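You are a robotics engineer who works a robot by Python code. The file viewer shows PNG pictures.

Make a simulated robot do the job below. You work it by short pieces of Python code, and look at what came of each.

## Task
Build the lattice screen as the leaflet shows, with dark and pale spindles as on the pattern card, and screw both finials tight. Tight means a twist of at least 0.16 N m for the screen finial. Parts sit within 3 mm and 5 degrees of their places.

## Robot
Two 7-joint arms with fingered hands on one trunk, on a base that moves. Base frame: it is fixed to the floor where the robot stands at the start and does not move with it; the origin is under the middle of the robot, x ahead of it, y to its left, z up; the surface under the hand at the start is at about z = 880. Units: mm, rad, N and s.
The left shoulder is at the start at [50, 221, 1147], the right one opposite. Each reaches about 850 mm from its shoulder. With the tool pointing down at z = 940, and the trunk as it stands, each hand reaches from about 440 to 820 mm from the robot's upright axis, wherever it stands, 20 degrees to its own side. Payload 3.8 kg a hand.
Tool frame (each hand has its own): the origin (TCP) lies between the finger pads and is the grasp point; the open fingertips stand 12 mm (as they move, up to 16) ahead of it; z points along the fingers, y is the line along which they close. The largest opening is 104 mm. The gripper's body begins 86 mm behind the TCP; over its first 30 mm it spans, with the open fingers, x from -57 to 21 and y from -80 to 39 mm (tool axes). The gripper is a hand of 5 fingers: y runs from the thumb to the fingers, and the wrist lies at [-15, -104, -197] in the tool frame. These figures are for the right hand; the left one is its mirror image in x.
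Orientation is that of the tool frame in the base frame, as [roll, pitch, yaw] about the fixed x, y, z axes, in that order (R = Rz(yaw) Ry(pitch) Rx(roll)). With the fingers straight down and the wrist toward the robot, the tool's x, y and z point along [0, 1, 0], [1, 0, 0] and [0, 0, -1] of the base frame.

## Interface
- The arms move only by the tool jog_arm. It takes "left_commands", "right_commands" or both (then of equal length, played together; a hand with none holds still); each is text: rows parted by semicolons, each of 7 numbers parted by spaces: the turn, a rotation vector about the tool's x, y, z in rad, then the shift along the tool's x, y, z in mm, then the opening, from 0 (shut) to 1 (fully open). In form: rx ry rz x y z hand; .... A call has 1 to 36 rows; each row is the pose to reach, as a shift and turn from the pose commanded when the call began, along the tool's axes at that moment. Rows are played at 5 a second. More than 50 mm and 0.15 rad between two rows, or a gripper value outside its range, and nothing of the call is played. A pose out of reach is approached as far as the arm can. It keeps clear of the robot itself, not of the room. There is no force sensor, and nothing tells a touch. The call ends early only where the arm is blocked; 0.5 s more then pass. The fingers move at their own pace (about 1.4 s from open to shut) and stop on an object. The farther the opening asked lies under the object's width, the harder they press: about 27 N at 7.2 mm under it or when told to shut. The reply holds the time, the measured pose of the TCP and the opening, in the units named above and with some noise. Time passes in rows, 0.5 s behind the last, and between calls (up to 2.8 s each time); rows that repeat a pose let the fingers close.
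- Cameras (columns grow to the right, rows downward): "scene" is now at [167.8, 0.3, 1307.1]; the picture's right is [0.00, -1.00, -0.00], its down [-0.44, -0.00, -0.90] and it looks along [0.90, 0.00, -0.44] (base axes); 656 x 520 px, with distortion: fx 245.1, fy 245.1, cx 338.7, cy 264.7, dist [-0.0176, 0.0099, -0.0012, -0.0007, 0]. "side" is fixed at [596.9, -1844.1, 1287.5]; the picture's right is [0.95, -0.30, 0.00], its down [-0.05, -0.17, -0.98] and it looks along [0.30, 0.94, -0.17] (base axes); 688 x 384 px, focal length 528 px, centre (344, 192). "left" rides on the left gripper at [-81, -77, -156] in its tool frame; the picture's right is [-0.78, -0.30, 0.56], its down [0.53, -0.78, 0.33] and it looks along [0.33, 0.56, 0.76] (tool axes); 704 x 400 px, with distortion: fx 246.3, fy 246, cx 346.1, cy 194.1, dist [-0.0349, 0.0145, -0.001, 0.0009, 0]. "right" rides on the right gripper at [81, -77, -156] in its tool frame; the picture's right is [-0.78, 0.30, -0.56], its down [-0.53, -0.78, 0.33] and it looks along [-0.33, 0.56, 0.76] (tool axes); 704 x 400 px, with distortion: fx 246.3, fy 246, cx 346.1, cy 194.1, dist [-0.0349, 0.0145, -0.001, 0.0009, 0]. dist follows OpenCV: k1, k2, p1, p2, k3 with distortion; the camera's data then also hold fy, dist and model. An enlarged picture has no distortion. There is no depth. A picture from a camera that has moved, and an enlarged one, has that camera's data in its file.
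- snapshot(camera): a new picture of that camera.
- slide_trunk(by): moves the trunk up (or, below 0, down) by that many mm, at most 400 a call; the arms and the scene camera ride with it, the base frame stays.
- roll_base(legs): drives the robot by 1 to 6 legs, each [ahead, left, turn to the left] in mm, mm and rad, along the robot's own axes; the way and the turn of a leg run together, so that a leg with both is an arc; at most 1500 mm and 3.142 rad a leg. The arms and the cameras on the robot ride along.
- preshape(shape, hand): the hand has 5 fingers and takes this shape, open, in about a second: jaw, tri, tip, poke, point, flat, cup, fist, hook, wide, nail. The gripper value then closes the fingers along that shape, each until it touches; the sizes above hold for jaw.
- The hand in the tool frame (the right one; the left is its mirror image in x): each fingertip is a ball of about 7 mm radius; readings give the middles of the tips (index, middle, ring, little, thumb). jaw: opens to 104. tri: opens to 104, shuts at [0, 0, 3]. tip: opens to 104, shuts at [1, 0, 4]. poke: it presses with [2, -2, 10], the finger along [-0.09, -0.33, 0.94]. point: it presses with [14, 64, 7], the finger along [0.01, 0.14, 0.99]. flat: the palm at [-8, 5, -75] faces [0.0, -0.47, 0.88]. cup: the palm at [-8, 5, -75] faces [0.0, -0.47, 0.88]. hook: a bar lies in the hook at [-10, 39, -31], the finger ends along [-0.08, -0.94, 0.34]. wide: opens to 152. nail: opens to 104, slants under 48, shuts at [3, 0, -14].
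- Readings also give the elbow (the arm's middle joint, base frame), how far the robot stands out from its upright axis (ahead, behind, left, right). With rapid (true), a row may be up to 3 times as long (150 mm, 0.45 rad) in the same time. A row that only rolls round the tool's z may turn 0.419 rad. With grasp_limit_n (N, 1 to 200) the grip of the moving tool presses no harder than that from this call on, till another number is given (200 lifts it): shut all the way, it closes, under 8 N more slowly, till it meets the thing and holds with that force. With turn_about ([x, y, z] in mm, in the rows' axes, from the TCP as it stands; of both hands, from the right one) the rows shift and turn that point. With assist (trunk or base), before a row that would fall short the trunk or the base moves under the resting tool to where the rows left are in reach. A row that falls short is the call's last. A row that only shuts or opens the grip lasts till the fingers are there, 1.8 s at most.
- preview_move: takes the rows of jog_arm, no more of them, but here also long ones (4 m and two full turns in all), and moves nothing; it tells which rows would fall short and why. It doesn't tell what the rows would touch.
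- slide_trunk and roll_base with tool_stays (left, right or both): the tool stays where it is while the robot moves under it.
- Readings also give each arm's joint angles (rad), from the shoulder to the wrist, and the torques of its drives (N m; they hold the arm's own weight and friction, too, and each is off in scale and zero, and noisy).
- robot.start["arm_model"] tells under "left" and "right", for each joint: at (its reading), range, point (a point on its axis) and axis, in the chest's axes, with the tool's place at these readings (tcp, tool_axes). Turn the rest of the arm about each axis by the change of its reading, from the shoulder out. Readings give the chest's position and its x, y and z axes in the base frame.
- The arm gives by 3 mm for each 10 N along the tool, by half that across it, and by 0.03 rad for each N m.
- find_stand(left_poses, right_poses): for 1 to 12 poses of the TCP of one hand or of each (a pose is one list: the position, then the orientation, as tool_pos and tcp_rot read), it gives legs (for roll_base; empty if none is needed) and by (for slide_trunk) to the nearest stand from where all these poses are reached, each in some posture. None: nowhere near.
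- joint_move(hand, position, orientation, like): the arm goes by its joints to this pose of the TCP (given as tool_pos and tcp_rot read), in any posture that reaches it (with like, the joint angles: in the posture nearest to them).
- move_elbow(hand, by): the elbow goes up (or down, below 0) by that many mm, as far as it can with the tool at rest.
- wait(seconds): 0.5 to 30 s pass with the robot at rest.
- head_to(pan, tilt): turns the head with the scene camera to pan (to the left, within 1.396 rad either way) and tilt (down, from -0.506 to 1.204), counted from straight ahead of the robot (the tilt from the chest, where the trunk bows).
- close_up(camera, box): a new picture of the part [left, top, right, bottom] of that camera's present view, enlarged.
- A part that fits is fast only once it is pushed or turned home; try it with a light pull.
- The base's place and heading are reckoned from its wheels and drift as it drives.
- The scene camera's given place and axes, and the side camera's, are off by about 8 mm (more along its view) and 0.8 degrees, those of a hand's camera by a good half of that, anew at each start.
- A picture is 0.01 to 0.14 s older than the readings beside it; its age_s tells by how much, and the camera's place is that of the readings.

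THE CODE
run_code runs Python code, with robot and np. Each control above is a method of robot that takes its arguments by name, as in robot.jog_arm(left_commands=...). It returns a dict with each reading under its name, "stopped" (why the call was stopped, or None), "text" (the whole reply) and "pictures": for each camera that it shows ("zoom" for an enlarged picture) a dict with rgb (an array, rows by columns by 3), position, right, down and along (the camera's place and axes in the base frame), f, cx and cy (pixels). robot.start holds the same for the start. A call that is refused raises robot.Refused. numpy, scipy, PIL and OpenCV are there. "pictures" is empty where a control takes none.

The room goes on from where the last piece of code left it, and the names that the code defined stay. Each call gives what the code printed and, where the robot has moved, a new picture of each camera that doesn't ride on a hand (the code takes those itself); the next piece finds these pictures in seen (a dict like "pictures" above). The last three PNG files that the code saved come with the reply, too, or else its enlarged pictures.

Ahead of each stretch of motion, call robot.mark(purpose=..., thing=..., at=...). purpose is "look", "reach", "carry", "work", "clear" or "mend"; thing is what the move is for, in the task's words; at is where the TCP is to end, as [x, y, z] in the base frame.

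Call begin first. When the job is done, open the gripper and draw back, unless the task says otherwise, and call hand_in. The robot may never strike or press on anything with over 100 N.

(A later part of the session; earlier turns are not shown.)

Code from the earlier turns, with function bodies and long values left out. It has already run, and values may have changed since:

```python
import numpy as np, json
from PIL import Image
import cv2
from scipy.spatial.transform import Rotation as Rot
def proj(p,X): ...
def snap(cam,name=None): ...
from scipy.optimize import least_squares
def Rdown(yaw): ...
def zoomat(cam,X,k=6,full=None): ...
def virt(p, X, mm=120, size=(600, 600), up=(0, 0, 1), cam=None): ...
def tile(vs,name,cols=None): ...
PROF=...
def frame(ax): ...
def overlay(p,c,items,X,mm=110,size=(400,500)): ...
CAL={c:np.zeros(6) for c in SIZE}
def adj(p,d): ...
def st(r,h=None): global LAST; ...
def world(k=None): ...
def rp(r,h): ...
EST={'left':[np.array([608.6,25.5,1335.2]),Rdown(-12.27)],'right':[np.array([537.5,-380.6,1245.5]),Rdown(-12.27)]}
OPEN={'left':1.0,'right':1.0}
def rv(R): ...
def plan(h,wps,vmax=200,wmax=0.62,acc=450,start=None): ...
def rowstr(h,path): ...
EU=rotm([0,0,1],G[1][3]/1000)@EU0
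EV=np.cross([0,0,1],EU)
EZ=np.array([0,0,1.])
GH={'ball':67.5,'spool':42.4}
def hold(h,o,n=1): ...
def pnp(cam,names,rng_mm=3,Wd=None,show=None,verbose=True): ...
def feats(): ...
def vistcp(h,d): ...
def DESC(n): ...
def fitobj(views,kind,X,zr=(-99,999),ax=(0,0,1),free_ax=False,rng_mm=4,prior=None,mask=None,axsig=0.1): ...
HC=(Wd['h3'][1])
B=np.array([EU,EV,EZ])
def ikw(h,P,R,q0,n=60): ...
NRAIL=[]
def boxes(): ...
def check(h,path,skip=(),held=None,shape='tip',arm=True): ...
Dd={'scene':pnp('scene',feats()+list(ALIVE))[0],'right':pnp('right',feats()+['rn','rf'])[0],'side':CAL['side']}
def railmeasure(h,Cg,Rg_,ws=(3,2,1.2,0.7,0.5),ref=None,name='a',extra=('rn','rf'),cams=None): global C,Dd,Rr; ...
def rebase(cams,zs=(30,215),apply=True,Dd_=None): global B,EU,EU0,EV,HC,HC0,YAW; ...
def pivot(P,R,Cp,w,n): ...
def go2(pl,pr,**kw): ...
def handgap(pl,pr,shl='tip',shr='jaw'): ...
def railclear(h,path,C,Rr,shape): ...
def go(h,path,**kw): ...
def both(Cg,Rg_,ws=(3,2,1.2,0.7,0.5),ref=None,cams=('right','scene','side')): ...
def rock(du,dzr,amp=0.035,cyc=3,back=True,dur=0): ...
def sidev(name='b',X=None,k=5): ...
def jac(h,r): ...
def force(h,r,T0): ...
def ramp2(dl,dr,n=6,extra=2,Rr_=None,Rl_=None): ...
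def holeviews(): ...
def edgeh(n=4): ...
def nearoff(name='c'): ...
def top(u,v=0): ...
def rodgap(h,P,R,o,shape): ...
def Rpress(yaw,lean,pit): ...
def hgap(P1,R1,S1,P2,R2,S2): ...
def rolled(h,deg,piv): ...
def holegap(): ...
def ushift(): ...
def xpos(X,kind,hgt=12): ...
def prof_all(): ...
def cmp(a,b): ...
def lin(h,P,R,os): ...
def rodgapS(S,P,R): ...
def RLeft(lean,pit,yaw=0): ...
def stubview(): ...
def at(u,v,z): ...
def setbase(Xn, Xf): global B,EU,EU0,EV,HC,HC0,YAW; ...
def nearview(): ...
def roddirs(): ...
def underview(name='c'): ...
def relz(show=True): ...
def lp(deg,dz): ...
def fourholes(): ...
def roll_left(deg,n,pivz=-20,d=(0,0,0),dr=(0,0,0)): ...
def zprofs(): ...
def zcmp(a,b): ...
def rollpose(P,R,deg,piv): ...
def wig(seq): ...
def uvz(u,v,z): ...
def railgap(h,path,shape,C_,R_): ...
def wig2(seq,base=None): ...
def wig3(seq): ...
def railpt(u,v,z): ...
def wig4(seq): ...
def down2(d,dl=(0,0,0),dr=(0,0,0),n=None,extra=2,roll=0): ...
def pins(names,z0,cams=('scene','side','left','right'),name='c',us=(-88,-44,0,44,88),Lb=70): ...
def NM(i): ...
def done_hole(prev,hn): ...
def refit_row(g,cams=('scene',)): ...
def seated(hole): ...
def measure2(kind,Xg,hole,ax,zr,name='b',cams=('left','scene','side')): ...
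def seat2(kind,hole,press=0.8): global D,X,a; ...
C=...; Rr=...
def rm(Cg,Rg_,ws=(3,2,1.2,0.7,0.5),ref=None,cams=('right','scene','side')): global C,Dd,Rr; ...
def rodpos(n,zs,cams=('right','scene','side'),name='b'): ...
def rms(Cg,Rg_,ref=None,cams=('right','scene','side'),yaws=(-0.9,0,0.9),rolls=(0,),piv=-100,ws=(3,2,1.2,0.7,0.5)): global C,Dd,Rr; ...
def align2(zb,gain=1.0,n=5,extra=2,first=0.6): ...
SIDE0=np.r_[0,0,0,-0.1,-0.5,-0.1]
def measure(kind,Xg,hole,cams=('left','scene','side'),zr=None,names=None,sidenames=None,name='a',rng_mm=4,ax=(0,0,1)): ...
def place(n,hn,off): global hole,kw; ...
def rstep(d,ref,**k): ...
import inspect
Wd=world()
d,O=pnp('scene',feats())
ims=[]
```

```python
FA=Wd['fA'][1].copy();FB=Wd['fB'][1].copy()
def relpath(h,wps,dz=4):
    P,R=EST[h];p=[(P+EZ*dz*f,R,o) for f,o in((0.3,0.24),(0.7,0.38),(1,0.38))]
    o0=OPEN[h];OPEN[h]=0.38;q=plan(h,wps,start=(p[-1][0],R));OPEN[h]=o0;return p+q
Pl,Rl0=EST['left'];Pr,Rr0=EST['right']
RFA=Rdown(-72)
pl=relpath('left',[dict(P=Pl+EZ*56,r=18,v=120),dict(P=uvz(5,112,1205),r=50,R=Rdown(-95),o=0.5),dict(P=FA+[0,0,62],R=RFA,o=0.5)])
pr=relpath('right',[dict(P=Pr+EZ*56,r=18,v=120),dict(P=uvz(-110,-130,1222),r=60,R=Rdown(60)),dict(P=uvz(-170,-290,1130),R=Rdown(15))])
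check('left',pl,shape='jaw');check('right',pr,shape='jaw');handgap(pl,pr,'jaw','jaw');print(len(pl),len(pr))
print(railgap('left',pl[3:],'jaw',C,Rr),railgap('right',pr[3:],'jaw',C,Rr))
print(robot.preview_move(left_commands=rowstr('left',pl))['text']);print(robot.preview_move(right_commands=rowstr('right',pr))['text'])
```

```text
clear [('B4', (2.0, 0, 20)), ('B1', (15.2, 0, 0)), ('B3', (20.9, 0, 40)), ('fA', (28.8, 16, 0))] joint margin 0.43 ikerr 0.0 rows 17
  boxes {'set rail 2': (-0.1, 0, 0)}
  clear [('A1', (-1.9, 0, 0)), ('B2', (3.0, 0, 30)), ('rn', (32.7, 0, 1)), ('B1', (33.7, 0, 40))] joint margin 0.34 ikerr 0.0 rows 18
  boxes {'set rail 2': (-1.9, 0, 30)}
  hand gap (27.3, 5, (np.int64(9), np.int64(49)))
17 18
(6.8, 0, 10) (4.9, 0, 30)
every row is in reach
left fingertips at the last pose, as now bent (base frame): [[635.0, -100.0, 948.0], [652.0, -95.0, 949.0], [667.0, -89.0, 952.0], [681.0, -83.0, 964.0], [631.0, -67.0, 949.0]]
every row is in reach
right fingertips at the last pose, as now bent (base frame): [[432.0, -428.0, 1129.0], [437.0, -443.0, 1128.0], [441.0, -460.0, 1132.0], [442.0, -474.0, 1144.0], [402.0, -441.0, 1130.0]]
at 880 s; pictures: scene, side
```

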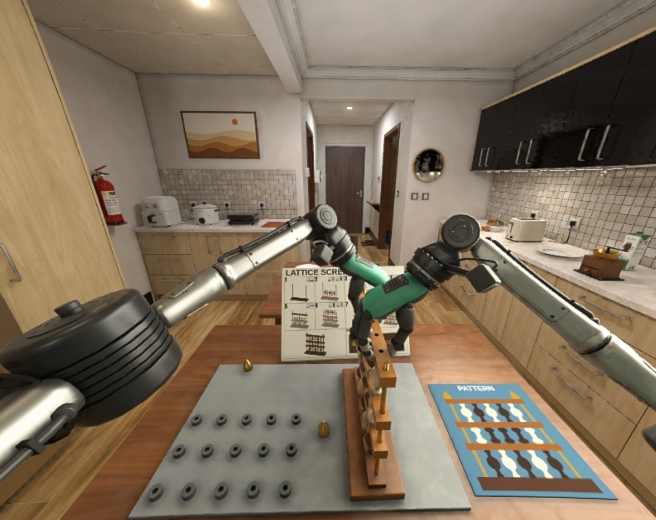

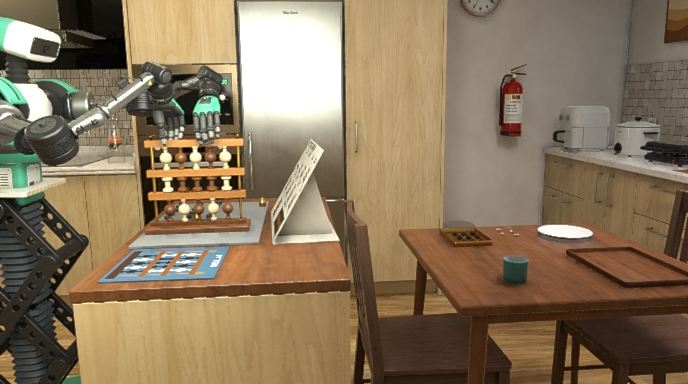

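```python
robot.mark(purpose='clear',thing='top rail',at=[float(x) for x in pl[-1][0]])
r=go2(pl,pr)
if not r['stopped']:
    robot.mark(purpose='reach',thing='finial',at=[float(x) for x in FA+[0,0,14]])
    r=robot.preshape(shape='tri',hand='left');st(r,'left');OPEN['left']=1.0;print(r['left_fingertips'],r['left_grip_width'])
```

```text
t=884.8 stopped=None
 left: pos [637.3, -82.4, 951.7] rot [3.136, -0.004, 0.311] w 50.5 q [1.26, 0.641, -1.459, 1.587, 1.374, -0.831, -0.136] elbow [462.6, 311.7, 1188.6]
 right: pos [416.3, -437.7, 1131.9] rot [-3.14, 0.006, 1.835] w 40.1 q [0.831, 1.977, -0.761, 2.173, 1.981, -0.841, -0.236] elbow [-8.5, -479.2, 1354.8]
   left meas-est [3.77 0.21 0.03] [-4.09 -5.53 -3.17] torques [16.14, 0.55, 8.67, 2.58, 0.12, 0.88, 0.0]
   right meas-est [0.48 0.18 1.9 ] [-6.21 -0.02  2.4 ] torques [6.04, 9.95, 9.62, -1.24, 0.14, 0.75, -0.25]
t=885.7 stopped=None
 left: pos [637.3, -82.4, 951.9] rot [3.136, -0.004, 0.311] w 96.2 q [1.26, 0.641, -1.459, 1.588, 1.372, -0.831, -0.136] elbow [462.6, 311.7, 1188.6]
[[-8.8, 58.0, 3.0], [8.8, 58.5, 3.6], [24.5, -7.3, -49.8], [36.6, -7.9, -56.1], [-0.1, -58.7, 2.9]] 96.2
at 886 s; pictures: scene, side
```

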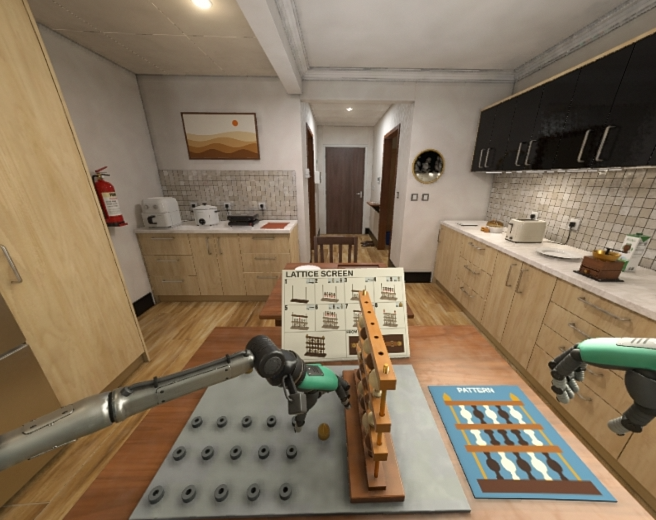

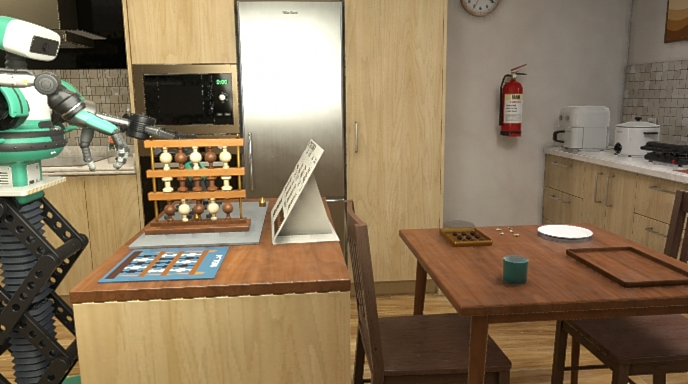

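```python
P,R=rp(LAST,'left');print(EST['left'][0]-P)
EST['left']=[P.copy(),R.copy()]
d,O=pnp('left',feats()+['fA']);ds,_=pnp('scene',feats());Pv,Rv=vistcp('left',d);print('vis-meas',Pv-P,rv(Rv@R.T)*1000)
vw=[]
for cam,dd in(('left',d),('scene',ds)):
    z=zoomat(cam,FA+[0,0,18],k=5 if cam=='left' else 6);vw.append((z,adj(z,dd)))
X,a,inf=fitobj(vw,'fin',FA,rng_mm=2);print(X-FA,inf['inl'],inf['n'])
tile([overlay(z,c,[('fin',X,a)],X+[0,0,18],90,(500,500)) for z,c in vw],'a')
Image.fromarray(snap('left')['rgb']).save('b.png')
print(GH,DESC)
```

```text
[-3.77 -0.21 -0.23]
  pnp left 3 noise [ 1.35 -1.32 -0.56  1.07  1.73 -1.23] med 0.07 bad []
  pnp scene 14 noise [-0.13  0.37 -0.89 -0.79  0.52  0.18] med 0.1 bad []
vis-meas [-2.65 -0.37  0.14] [-1.58  4.    0.25]
[-0.09  0.17 -0.72] 249 339
{'ball': 67.0, 'spool': 42.4} <function DESC at 0x7f5f099d6980>
at 901 s; pictures: a.png, b.png
```

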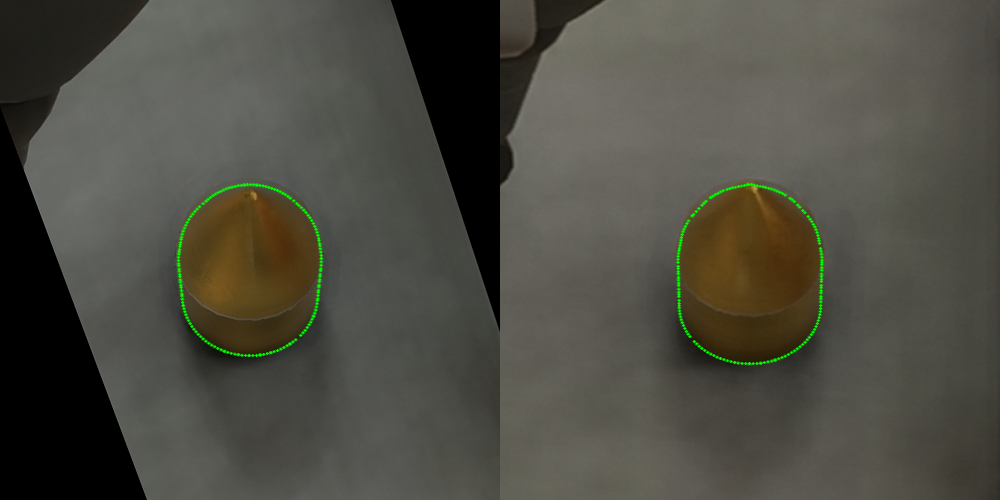

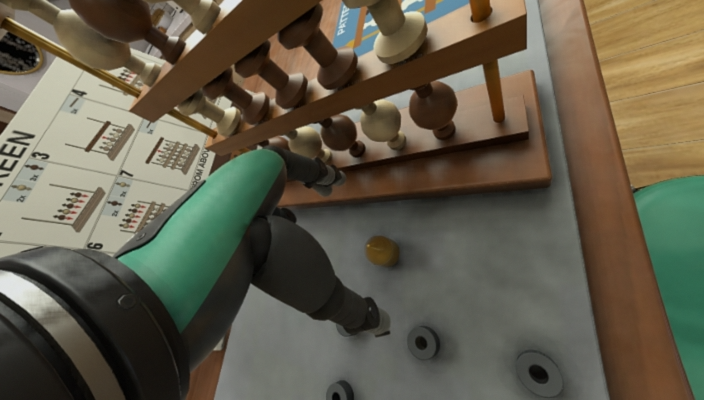

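```python
EST['left']=[Pv.copy(),Rot.from_rotvec(rv(Rv@R.T)*0.6).as_matrix()@R]
FA[:2]=X[:2]
PG=FA+EZ*14.7-RFA@[0,1.2,0]
p=plan('left',[dict(P=PG+EZ*22,R=RFA,o=0.5,r=10,v=90),dict(P=PG,o=0.42,v=60)]);p+=[p[-1]]
print(len(p));robot.mark(purpose='reach',thing='finial',at=[float(x) for x in PG])
r=go('left',p);print(r['left_fingertips'])
d,O=pnp('left',feats()+['fA']);Pv,Rv=vistcp('left',d);print('finial in tool',Rv.T@(FA-Pv),'vertical in tool',Rv.T@EZ)
z=zoomat('left',FA+[0,0,18],k=3.5);z2=zoomat('scene',FA+[0,0,18],k=6)
tile([overlay(z,adj(z,d),[('fin',FA,EZ)],FA+[0,0,18],100,(500,500)),overlay(z2,adj(z2,ds),[],FA+[0,0,18],100,(500,500))],'a')
```

```text
6
t=902.9 stopped=None
 left: pos [635.7, -79.8, 902.7] rot [3.14, 0.006, 0.319] w 40.4 q [1.204, 0.616, -1.51, 1.524, 1.351, -0.744, -0.161] elbow [455.4, 302.8, 1170.4]
  rows 6 meas-est [ 2.63  1.5  -1.67] [-3.38  5.21  4.85] tips [-8.2, 25.9, 3.7] [0.3, -25.9, 2.0]
[[-8.2, 25.9, 3.7], [9.5, 25.8, 2.7], [25.2, -6.7, -56.0], [35.9, -8.2, -62.8], [0.3, -25.9, 2.0]]
  pnp left 3 noise [ 0.79 -1.35  0.    1.7   0.91  0.17] med 0.04 bad []
finial in tool [ 0.03  1.44 13.46] vertical in tool [-0.01  0.   -1.  ]
at 903 s; pictures: scene, side, a.png
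```

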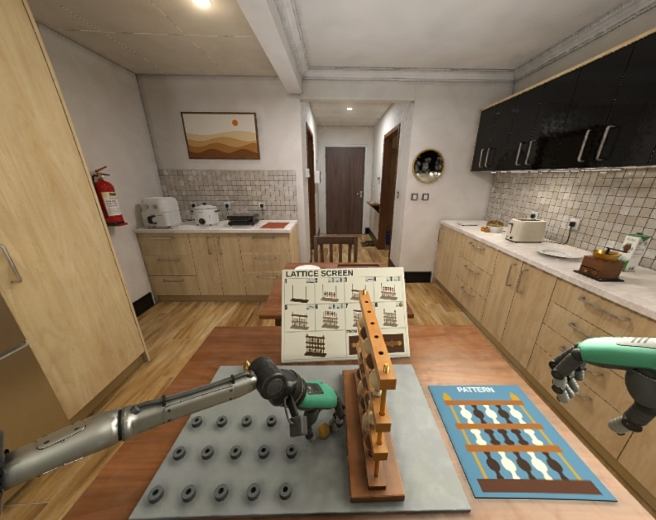

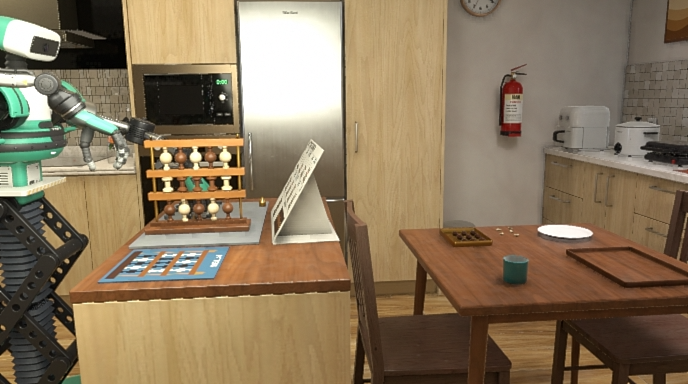

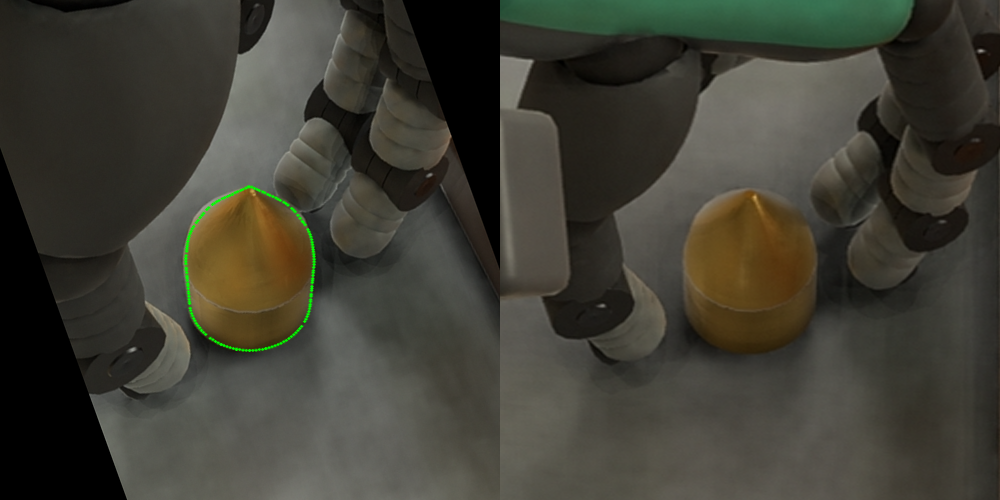

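```python
r=go('left',hold('left',0.0,1),grasp_limit_n=8);print(r['left_fingertips'],r['left_grip_width'])
RN=Wd['rn'][1].copy();RFR=Wd['rf'][1].copy()
def sweep(h,Xc,z,y0,y1,n=None,c=(0,1.2,0),o=0):
    n=n or int(abs(y1-y0)/10);return [(np.r_[Xc[:2],z]-Rdown(y)@np.array(c),Rdown(y),o) for y in np.linspace(y0,y1,n+1)[1:]]
up=[(np.r_[EST['left'][0][:2],1230],RFA,0),(np.r_[RN[:2],1230],Rdown(-50),0)]
for pth in (up+sweep('left',RN,1195,-50,120),up+sweep('left',RN,1190,-50,-260)):
    print(robot.preview_move(left_commands=rowstr('left',pth))['text'])
```

```text
t=904.4 stopped=None
 left: pos [635.5, -79.6, 902.7] rot [-3.141, 0.006, 0.319] w 22.5 q [1.204, 0.616, -1.51, 1.524, 1.351, -0.744, -0.161] elbow [455.4, 302.8, 1170.4]
  rows 1 meas-est [ 2.43  1.7  -1.67] [-1.3   5.89  4.84] tips [-8.5, 16.9, 4.2] [0.2, -18.8, 3.5]
[[-8.5, 16.9, 4.2], [9.0, 17.5, 4.3], [24.9, -6.9, -57.0], [36.3, -7.6, -63.2], [0.2, -18.8, 3.5]] 22.5
left hand would fall short: row 17, 18, 19 (row 17: joint 2, 6 at its end (1 is at the shoulder); short by 2.0 mm and 0.105 rad; the last pose is in reach with the trunk moved by 100.0 mm; with assist the robot looks for a place from which the rows are in reach)
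left fingertips at the last pose, as now bent (base frame): [[516.0, -143.0, 1191.0], [500.0, -151.0, 1191.0], [498.0, -181.0, 1252.0], [489.0, -187.0, 1258.0], [526.0, -179.0, 1192.0]]
left hand would fall short: row 18, 19, 20, 21, 22, 23 (row 18: joint 5, 6 at its end (1 is at the shoulder); short by 2.0 mm and 0.175 rad; the last pose is in reach with the trunk moved by 50.0 mm; with assist the robot looks for a place from which the rows are in reach)
left fingertips at the last pose, as now bent (base frame): [[522.0, -144.0, 1186.0], [504.0, -146.0, 1186.0], [493.0, -174.0, 1247.0], [482.0, -177.0, 1253.0], [519.0, -181.0, 1187.0]]
at 904 s; pictures: scene, side
```

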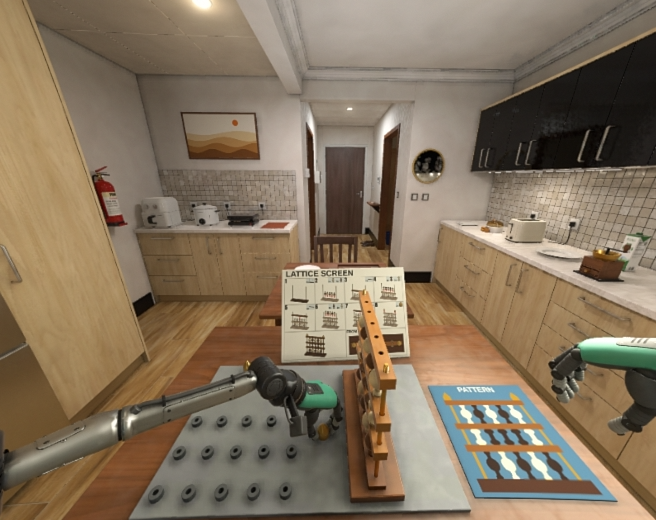

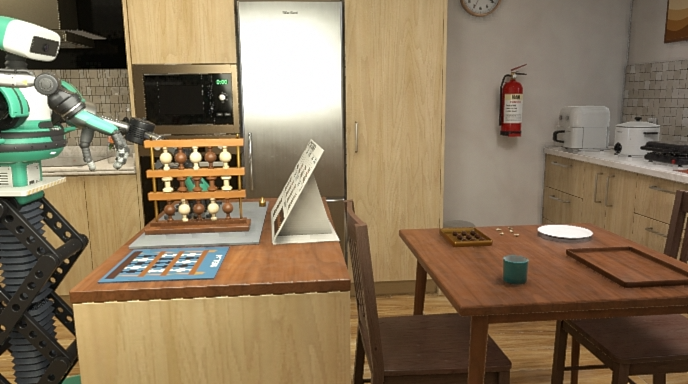

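```python
q=np.array(LAST['left_joint angles'])
for y in [-50,-20,10,40,60,75,60,40,10,-20,-50,-80,-110,-140,-170,-185]:
    q,e,m,el=ikw('left',np.r_[RN[:2],1192],Rdown(y),q);print(y,q,e,m,el.round())
CT=np.array([0,0.8,13.6])
Y0=62;R0_=Rdown(Y0);PH=RN+EZ*10-R0_@CT
P=EST['left'][0]
p=plan('left',[dict(P=P+EZ*45,r=25,v=120),dict(P=uvz(-75,118,1120),R=Rdown(-35),r=70),dict(P=uvz(-118,85,1245),R=Rdown(12),r=40),dict(P=PH+EZ*22,R=R0_,r=14),dict(P=PH,v=60)],wmax=0.68);p+=[p[-1]]
check('left',p,skip=('fA',),held=np.array([[0,1,3,15.],[0,1,-10,12]]),shape='tip');print(len(p))
print(robot.preview_move(left_commands=rowstr('left',p))['text'])
```

```text
-50 [ 1.83  0.44 -1.43  1.92  1.35 -1.29  0.89] 0.0 0.59 [ 480.  252. 1334.]
-20 [ 2.05  0.3  -1.62  1.89  1.36 -1.45  1.49] 0.0 0.56 [ 463.  215. 1392.]
10 [ 2.22  0.1  -1.76  1.72  1.56 -1.61  1.94] 0.0 0.39 [ 434.  161. 1434.]
40 [ 2.29 -0.1  -1.87  1.47  1.83 -1.77  2.29] 0.0 0.23 [ 407.  107. 1444.]
60 [ 2.28 -0.21 -1.94  1.26  1.99 -1.89  2.5 ] 0.0 0.11 [ 397.   78. 1435.]
75 [ 2.24 -0.28 -1.98  1.11  2.11 -1.99  2.67] 0.0 0.02 [ 395.   60. 1423.]
60 [ 2.28 -0.21 -1.94  1.26  1.99 -1.89  2.5 ] 0.0 0.11 [ 397.   78. 1435.]
40 [ 2.29 -0.1  -1.87  1.47  1.83 -1.77  2.29] 0.0 0.23 [ 407.  107. 1444.]
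10 [ 2.22  0.1  -1.76  1.72  1.56 -1.61  1.94] 0.0 0.39 [ 434.  161. 1434.]
-20 [ 2.05  0.3  -1.62  1.89  1.36 -1.45  1.49] 0.0 0.56 [ 463.  215. 1393.]
-50 [ 1.84  0.44 -1.45  1.92  1.36 -1.28  0.89] 0.0 0.59 [ 479.  253. 1337.]
-80 [ 1.66  0.46 -1.28  1.81  1.57 -1.23  0.19] 0.0 0.7 [ 485.  258. 1292.]
-110 [ 1.57  0.36 -1.18  1.59  1.83 -1.37 -0.47] 0.0 0.64 [ 489.  229. 1270.]
-140 [ 1.61  0.21 -1.22  1.3   2.06 -1.61 -1.04] 0.0 0.4 [ 488.  183. 1282.]
-170 [ 1.73  0.01 -1.36  0.98  2.22 -1.89 -1.58] 0.0 0.12 [ 474.  127. 1311.]
-185 [ 1.79 -0.09 -1.46  0.83  2.27 -2.01 -1.87] 5.9 0.0 [ 460.   98. 1326.]
  clear [('rn', (4.6, 23, 66))] joint margin 0.06 ikerr 0.0 rows 25
  boxes {'mat': (12.6, 0, 0), 'set rail 2': (24.7, 23, 0)}
25
every row is in reach
left fingertips at the last pose, as now bent (base frame): [[531.0, -151.0, 1201.0], [516.0, -142.0, 1201.0], [490.0, -157.0, 1262.0], [480.0, -152.0, 1268.0], [507.0, -179.0, 1202.0]]
at 904 s; pictures: scene, side
```

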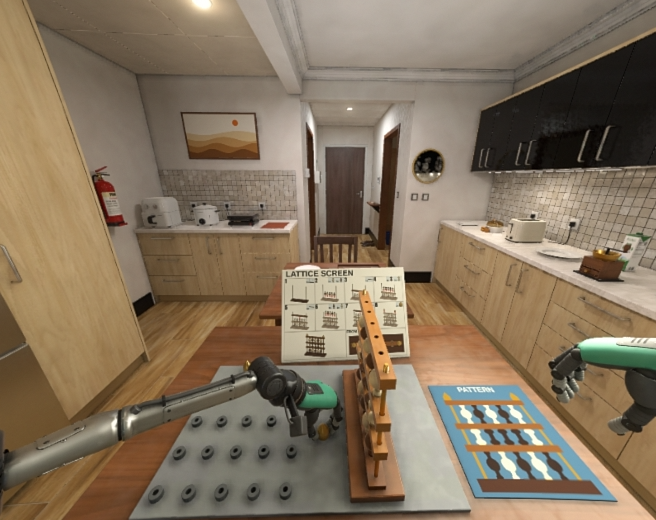

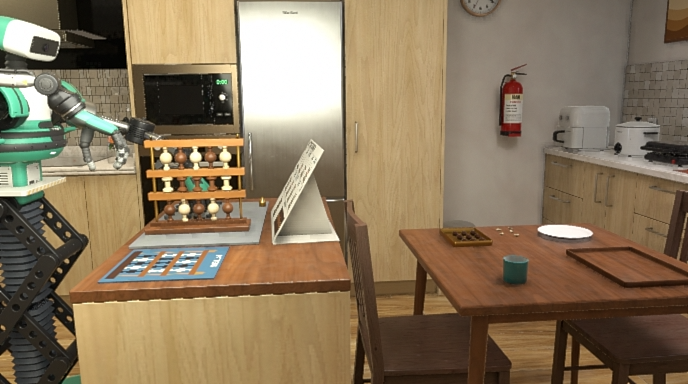

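```python
Y0=55;R0_=Rdown(Y0);PH=RN+EZ*10-R0_@CT
p=plan('left',[dict(P=P+EZ*45,r=25,v=120),dict(P=uvz(-75,118,1120),R=Rdown(-35),r=70),dict(P=uvz(-118,85,1245),R=Rdown(10),r=40),dict(P=PH+EZ*22,R=R0_,r=14),dict(P=PH,v=60)],wmax=0.68);p+=[p[-1]]
robot.mark(purpose='carry',thing='finial',at=[float(x) for x in PH])
r=go('left',p);print(r['left_fingertips'])
for c in('left','scene'): Image.fromarray(snap(c)['rgb']).save({'left':'b','scene':'c'}[c]+'.png')
tile([virt(zoomat(c,RN+EZ*15,k=4 if c=='left' else 6),RN+EZ*15,100,(420,480)) for c in('left','scene','side')],'a')
```

```text
t=909.7 stopped=None
 left: pos [516.3, -161.6, 1207.2] rot [-3.138, 0.001, 2.533] w 19.6 q [2.178, -0.15, -1.77, 1.286, 1.801, -2.004, 2.457] elbow [419.5, 89.5, 1417.1]
  rows 24 meas-est [3.14 0.43 1.42] [-3.52  1.24  2.27] tips [-9.1, 15.5, 5.0] [-0.9, -18.6, 2.9]
[[-9.1, 15.5, 5.0], [9.1, 17.4, 4.0], [25.4, -5.1, -64.7], [37.5, -6.3, -71.2], [-0.9, -18.6, 2.9]]
at 910 s; pictures: scene, side, b.png, c.png, a.png
```

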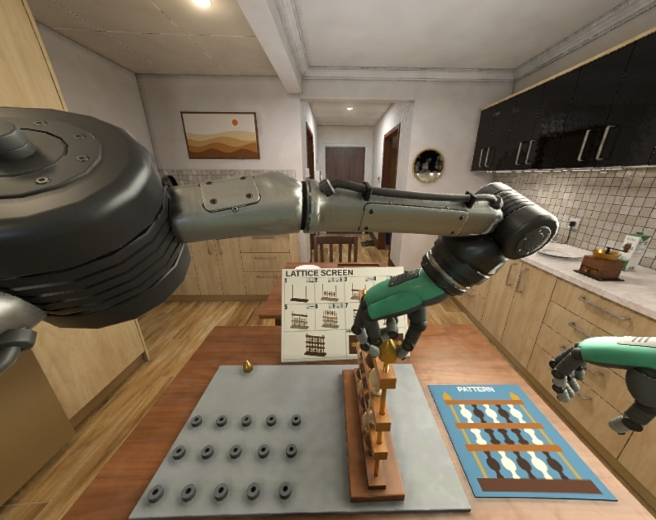

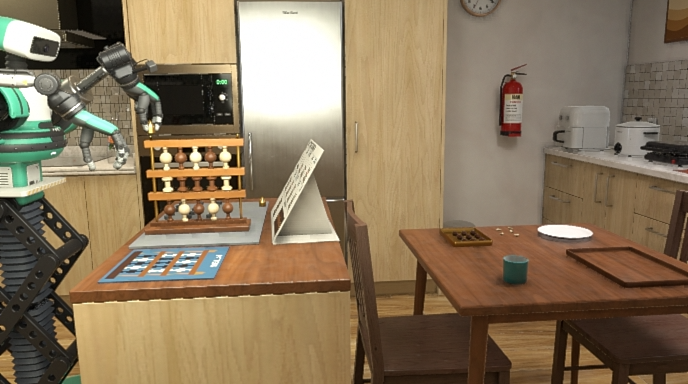

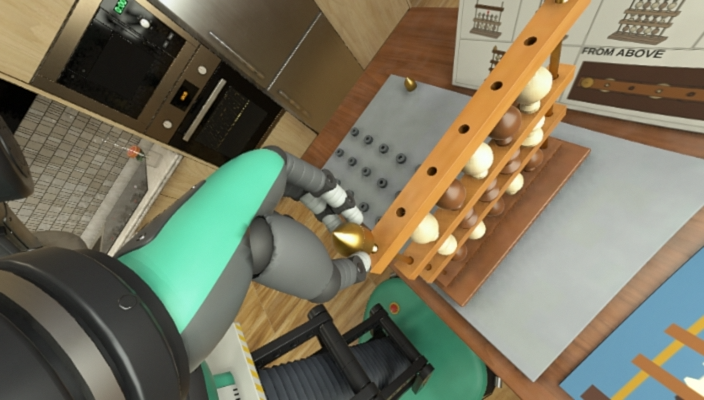

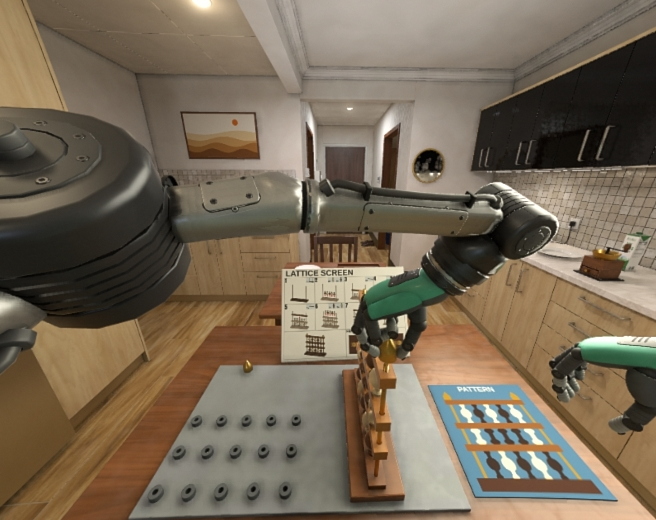

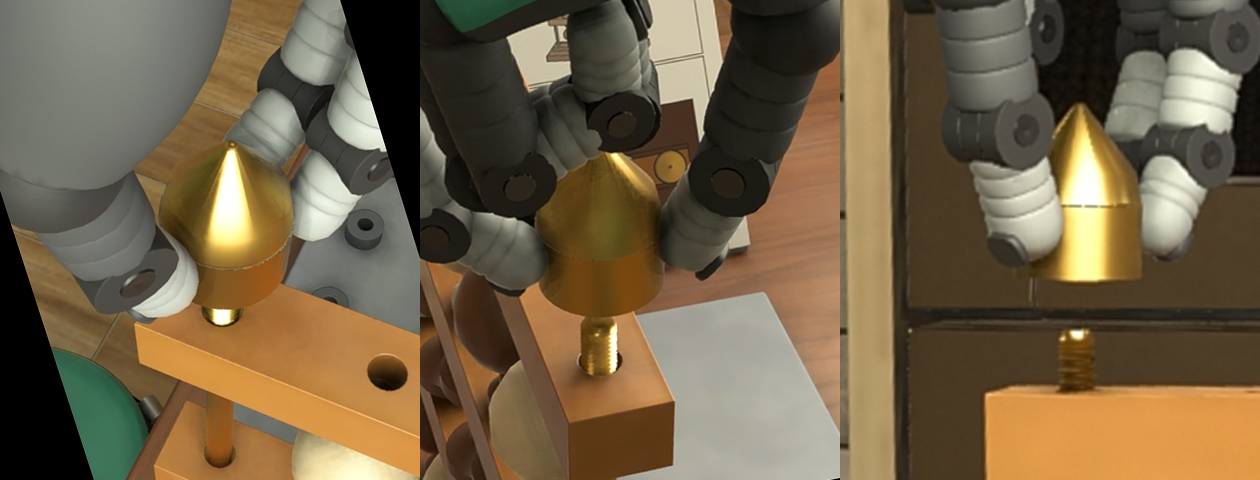

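```python
print(PROF['rod'],PROF['shaft'])
def finmeas(Xg,Xr,cams=('left','scene','side'),rod=True,ax=EZ,rng=3,name='a',extra=('fB',)):
    global Dd
    Dd={};vw=[]
    for cam in cams:
        Dd[cam]=CAL['side']+SIDE0 if cam=='side' else pnp(cam,feats()+list(extra))[0]
        z=zoomat(cam,Xg+EZ*8,k=5 if cam in('left','right') else 6);vw.append((z,adj(z,Dd[cam])))
    X,a,inf=fitobj(vw,'fin',Xg,ax=ax,free_ax=True,rng_mm=rng);X,a,inf=fitobj(vw,'fin',X,ax=a,free_ax=True,rng_mm=0)
    print('  fin',inf['inl'],inf['n'],'bottom-rodtop u,v,z',B@(X-Xr),'tilt u,v',np.degrees([a@EU,a@EV]))
    items=[('fin',X,a)];Xq=None
    if rod:
        Xq,_,i2=fitobj(vw[1:],'rod',Xr,zr=(-11,1),rng_mm=0);print('  rod',i2['inl'],i2['n'],B@(Xq-Xr),' fin-rod',B@(X-Xq));items.append(('rod',Xq,EZ))
    P,R=vistcp('left',Dd['left']);print('  fin in tool',R.T@(X-P),'axis',R.T@a*100,'vis-est',B@(P-EST['left'][0]),rv(R@EST['left'][1].T)*1000)
    tile([overlay(z,c,items,X+EZ*8,80,(420,480)) for z,c in vw],name)
    return X,a,Xq
X,a,Xq=finmeas(RN+EZ*10+EU*1.5,RN)
```

```text
[(-40, 4), (-14, 4), (-1.9, 3.95), (0, 2.9)] [(-22, 4), (22, 4)]
  pnp left 10 noise [ 0.79  1.03 -1.43 -1.96  1.59 -0.68] med 0.15 bad [('fB', 0.5)]
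  pnp scene 16 noise [-0.09  0.25 -0.93 -0.94  0.6   0.36] med 0.13 bad []
  fin 245 427 bottom-rodtop u,v,z [ 0.8  -1.05 10.03] tilt u,v [1.07 2.61]
  rod 70 107 [-0.43  0.1  -0.85]  fin-rod [ 1.23 -1.15 10.88]
  fin in tool [ 0.66 -0.58 16.47] axis [  0.02   4.6  -99.89] vis-est [1.97 0.01 2.9 ] [-3.22  1.08  2.58]
at 910 s; pictures: a.png
```

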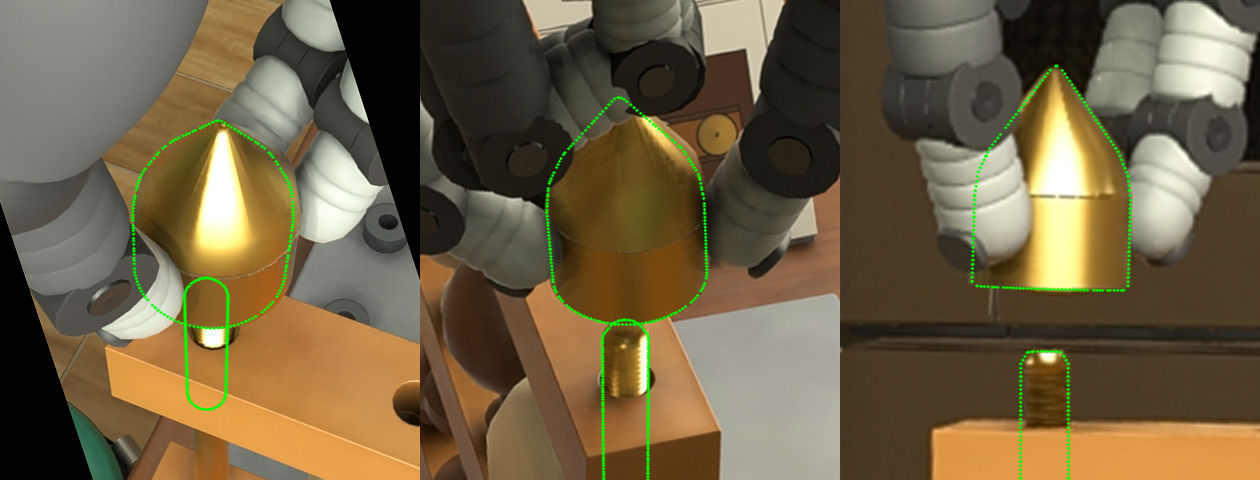

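```python
VW=[]
for cam in('left','scene','side'):
    z=zoomat(cam,X+EZ*8,k=6);VW.append((z,adj(z,Dd[cam])))
def ring(v,Xc,a,r,zz,col=(255,0,0),n=40,im=None):
    F=frame(a);im=v['rgb'] if im is None else im
    for t in np.linspace(0,2*np.pi,n,endpoint=False):
        q=proj(v,Xc+F@[r*np.cos(t),r*np.sin(t),zz]);cv2.circle(im,(int(q[0]*16),int(q[1]*16)),18,col,-1,cv2.LINE_AA,4)
def show(X,a,name='a',mm=56):
    ims=[]
    for z,c in VW:
        v=virt(z,X+EZ*12,mm,(520,640),cam=c);v['rgb']=v['rgb'].copy();ring(v,X,a,13,15);ring(v,X,a,13,0.3,(0,255,0));ring(v,X,a,0.01,37,(0,255,255));ims.append(v['rgb'])
    tile(ims,name)
show(X,a)
```

```text
at 910 s; pictures: a.png
```

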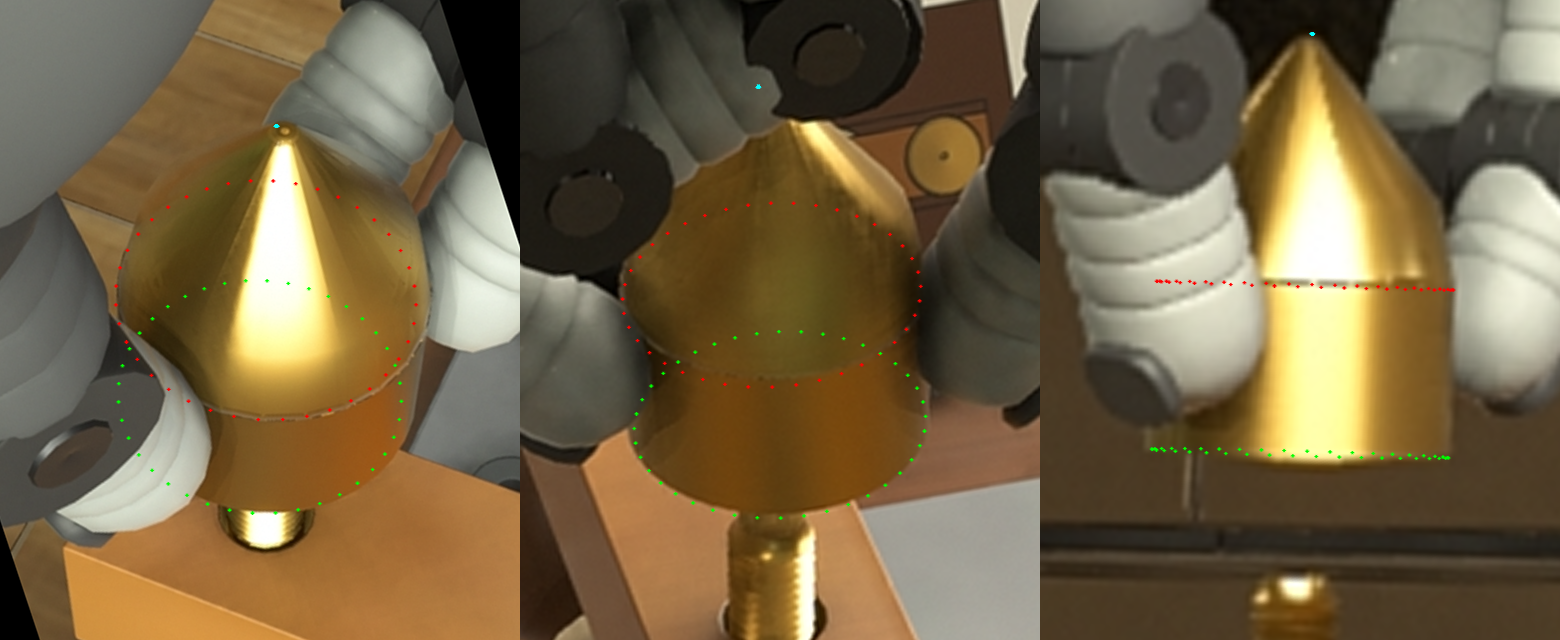

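```python
VV=[virt(z,X+EZ*12,56,(520,640),cam=c) for z,c in VW]
PT=[dict(tip=[(283,130)],top=[(207,405),(240,413),(270,416),(300,414),(340,404),(380,380),(405,354),(420,330),(429,300),(117,300),(122,325)],bot=[(200,497),(235,509),(270,512),(310,507),(350,492),(385,466),(405,440)]),
    dict(top=[(180,366),(230,376),(270,377),(320,370),(365,348)],bot=[(120,452),(160,492),(200,509),(250,514),(310,508),(360,487),(395,452),(408,410)]),
    dict(tip=[(272,36)],top=[(230,280),(300,281),(380,279)],bot=[(106,453),(260,463),(412,456)])]
def pres(x):
    a_=EZ+EU*x[3]+EV*x[4];a_/=np.linalg.norm(a_);F=frame(a_);t=np.linspace(0,2*np.pi,1500);r=[]
    for v,pt in zip(VV,PT):
        for k,ps in pt.items():
            if k=='tip': r+=list(proj(v,x[:3]+a_*x[7])-ps[0]);continue
            Q=proj(v,x[:3]+np.c_[x[5]*np.cos(t),x[5]*np.sin(t),t*0+(x[6] if k=='top' else 0)]@F.T)
            r+=[np.linalg.norm(Q-p_,axis=1).min() for p_ in ps]
    return np.array(r)/11.4
s=least_squares(pres,np.r_[X,0,0,13.4,15.6,37],diff_step=None,x_scale=[1,1,1,.02,.02,1,1,1],loss='soft_l1',f_scale=0.2);x=s.x
print(B@(x[:3]-RN),np.degrees(x[3:5]),x[5:],np.abs(s.fun).round(2))
Xf=x[:3];af=EZ+EU*x[3]+EV*x[4];af/=np.linalg.norm(af)
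ims=[]
for v in VV:
    v['rgb']=v['rgb'].copy();ring(v,Xf,af,x[5],x[6]);ring(v,Xf,af,x[5],0,(0,255,0));ring(v,Xf,af,0.01,x[7],(0,255,255));ring(v,Xq,EZ,4,-12,(0,255,255),20);ims.append(v['rgb'])
tile(ims,'a')
```

```text
[ 1.26 -0.76 10.46] [0.68 1.75] [13.18 15.42 36.38] [0.52 0.   0.06 0.14 0.13 0.13 0.07 0.11 0.02 0.24 0.55 0.01 0.02 0.25 0.17 0.18 0.15 0.03 0.2  0.46 0.3  0.15 0.05 0.4  0.45 0.49 0.28 0.08 0.13 0.07 0.18
 0.2  0.49 0.12 0.01 0.21 0.17 0.05 0.87 0.63 0.06]
at 910 s; pictures: a.png
```

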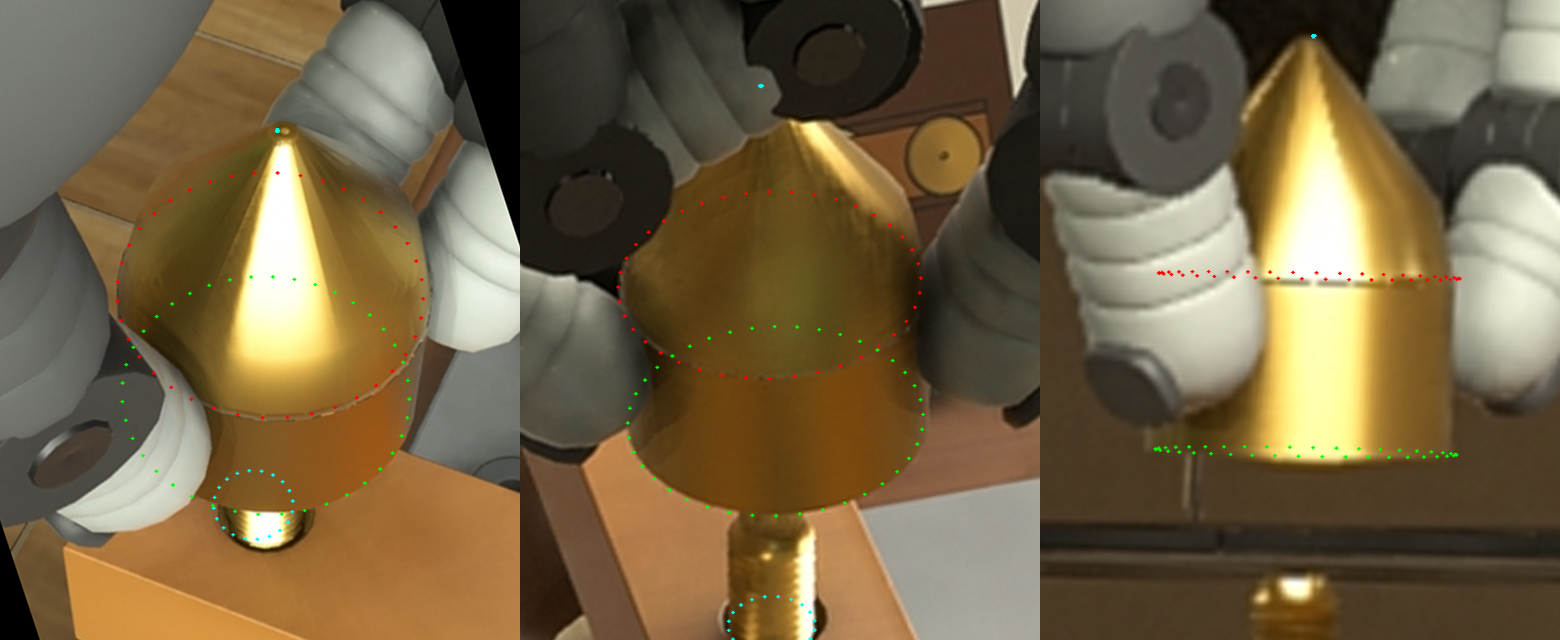

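```python
PROF['fin']=[(0,12.6),(0.6,13.25),(15.4,13.25),(19,12.8),(23,10.9),(35.8,1.1),(36.5,0.1)]
LT0=np.array(LAST['left_joint torques']);P,R=EST['left']
dl=-0.75*EU+0.9*EV
p=[(P+dl*min(1,2*f)-EZ*14.5*s_,R,0) for f,s_ in((0.25,0.25),(0.5,0.55),(0.75,0.82),(1,1))];p+=[p[-1]]
robot.mark(purpose='carry',thing='finial',at=[float(x) for x in p[-1][0]])
r=go('left',p);force('left',r,LT0);print(r['left_fingertips'])
def finmeas(Xg,Xr,cams=('scene','side'),ax=EZ,rng=3,name='a',extra=('fB',),also=('left',),rod=True):
    global Dd,VW
    Dd={};VW=[]
    for cam in list(cams)+list(also):
        Dd[cam]=CAL['side']+SIDE0 if cam=='side' else pnp(cam,feats()+list(extra),verbose=False)[0]
        z=zoomat(cam,Xg+EZ*8,k=5 if cam in('left','right') else 6);VW.append((z,adj(z,Dd[cam])))
    vw=VW[:len(cams)]
    X,a,inf=fitobj(vw,'fin',Xg,ax=ax,free_ax=True,rng_mm=rng,axsig=0.02);X,a,inf=fitobj(vw,'fin',X,ax=a,free_ax=True,rng_mm=0,axsig=0.02)
    print('  fin',inf['inl'],inf['n'],'bottom-rodtop u,v,z',B@(X-Xr),'tilt u,v',np.degrees([a@EU,a@EV]))
    if 'left' in Dd:
        P,R=vistcp('left',Dd['left']);print('  fin in tool',R.T@(X-P),'axis',R.T@a*100,'vis-est',B@(P-EST['left'][0]),rv(R@EST['left'][1].T)*1000)
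    ims=[]
    for z,c in VW:
        v=virt(z,np.r_[Xr[:2],Xr[2]+4],70,(440,560),cam=c);v['rgb']=v['rgb'].copy();ring(v,X,a,13.25,15.4,n=24);ring(v,X,a,13.25,0,(0,255,0),n=24);ring(v,X,a,0.01,36.5,(0,255,255));ims.append(v['rgb'])
    tile(ims,name);return X,a
X,a=finmeas(RN-EZ*2,RN)
```

```text
t=911.0 stopped=None
 left: pos [515.0, -161.4, 1190.8] rot [-3.138, 0.001, 2.533] w 19.3 q [2.131, -0.141, -1.761, 1.321, 1.766, -1.998, 2.494] elbow [427.1, 89.6, 1406.2]
  rows 5 meas-est [ 2.4  -0.4  -0.48] [-3.52  1.24  2.27] tips [-9.1, 15.5, 5.0] [0.6, -19.0, 3.1]
left F u,v,z -3.3 -0.7 1.0
[[-9.1, 15.5, 5.0], [9.1, 17.4, 4.0], [25.4, -5.1, -64.7], [37.5, -6.3, -71.2], [0.6, -19.0, 3.1]]
  fin 186 291 bottom-rodtop u,v,z [-0.36 -0.31 -6.62] tilt u,v [-0.64  0.97]
  fin in tool [ 0.55 -0.26 15.47] axis [  1.5    0.82 -99.99] vis-est [ 1.31 -0.41 -0.25] [-3.49  0.07  2.11]
at 911 s; pictures: scene, side, a.png
```

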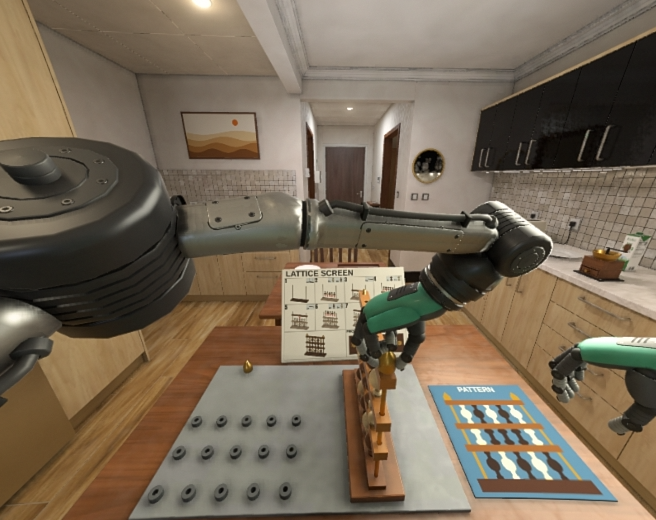

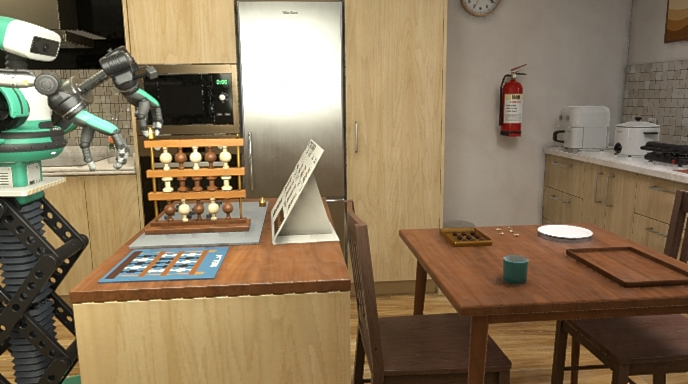

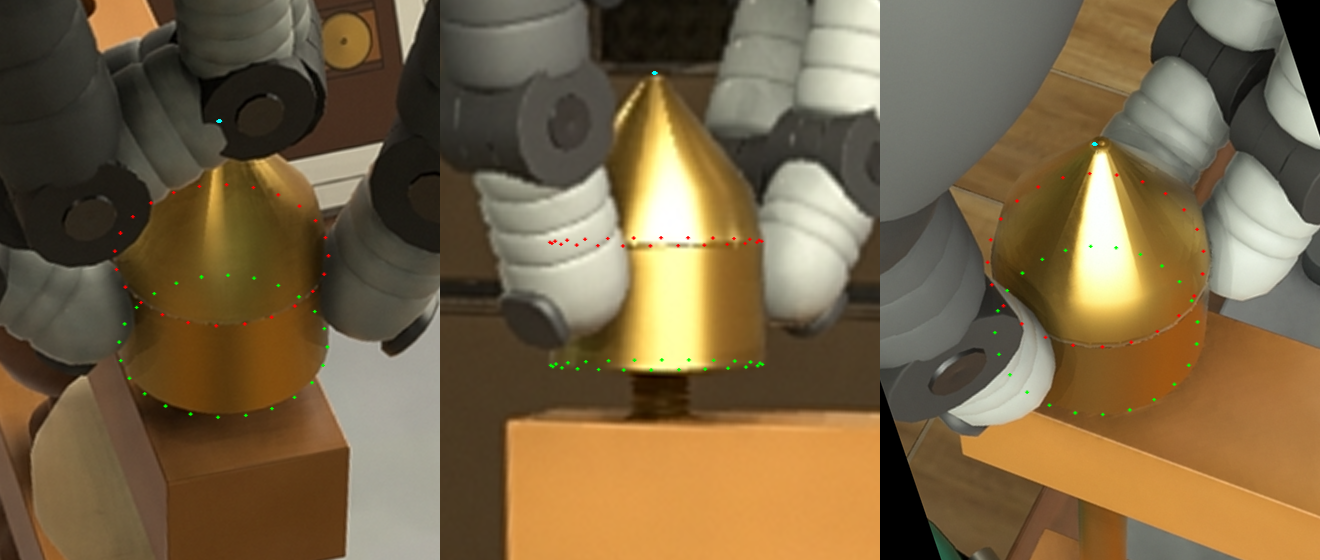

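```python
P,R=EST['left'];LT1=np.array(LAST['left_joint torques'])
p=[(P-EZ*4*s_,R,0) for s_ in(0.5,1,1)]
r=go('left',p);force('left',r,LT1);print(r['left_fingertips'])
X,a=finmeas(X-EZ*2,RN)
```

```text
t=912.0 stopped=None
 left: pos [514.6, -161.5, 1188.4] rot [-3.14, 0.001, 2.533] w 20.1 q [2.126, -0.141, -1.763, 1.321, 1.763, -1.997, 2.496] elbow [427.1, 89.6, 1406.2]
  rows 3 meas-est [ 2.   -0.5   1.12] [-1.88  0.09  2.27] tips [-9.1, 15.5, 5.0] [0.0, -17.6, 2.7]
left F u,v,z 0.3 -1.0 -5.4
[[-9.1, 15.5, 5.0], [9.1, 17.4, 4.0], [25.4, -5.1, -64.7], [37.5, -6.3, -71.2], [0.0, -17.6, 2.7]]
  fin 187 290 bottom-rodtop u,v,z [-0.06 -0.09 -7.84] tilt u,v [-0.46  0.57]
  fin in tool [ 0.34 -0.1  14.3 ] axis [   0.77    0.45 -100.  ] vis-est [ 1.32 -0.26  1.37] [-3.26 -2.15  2.21]
at 912 s; pictures: scene, side, a.png
```

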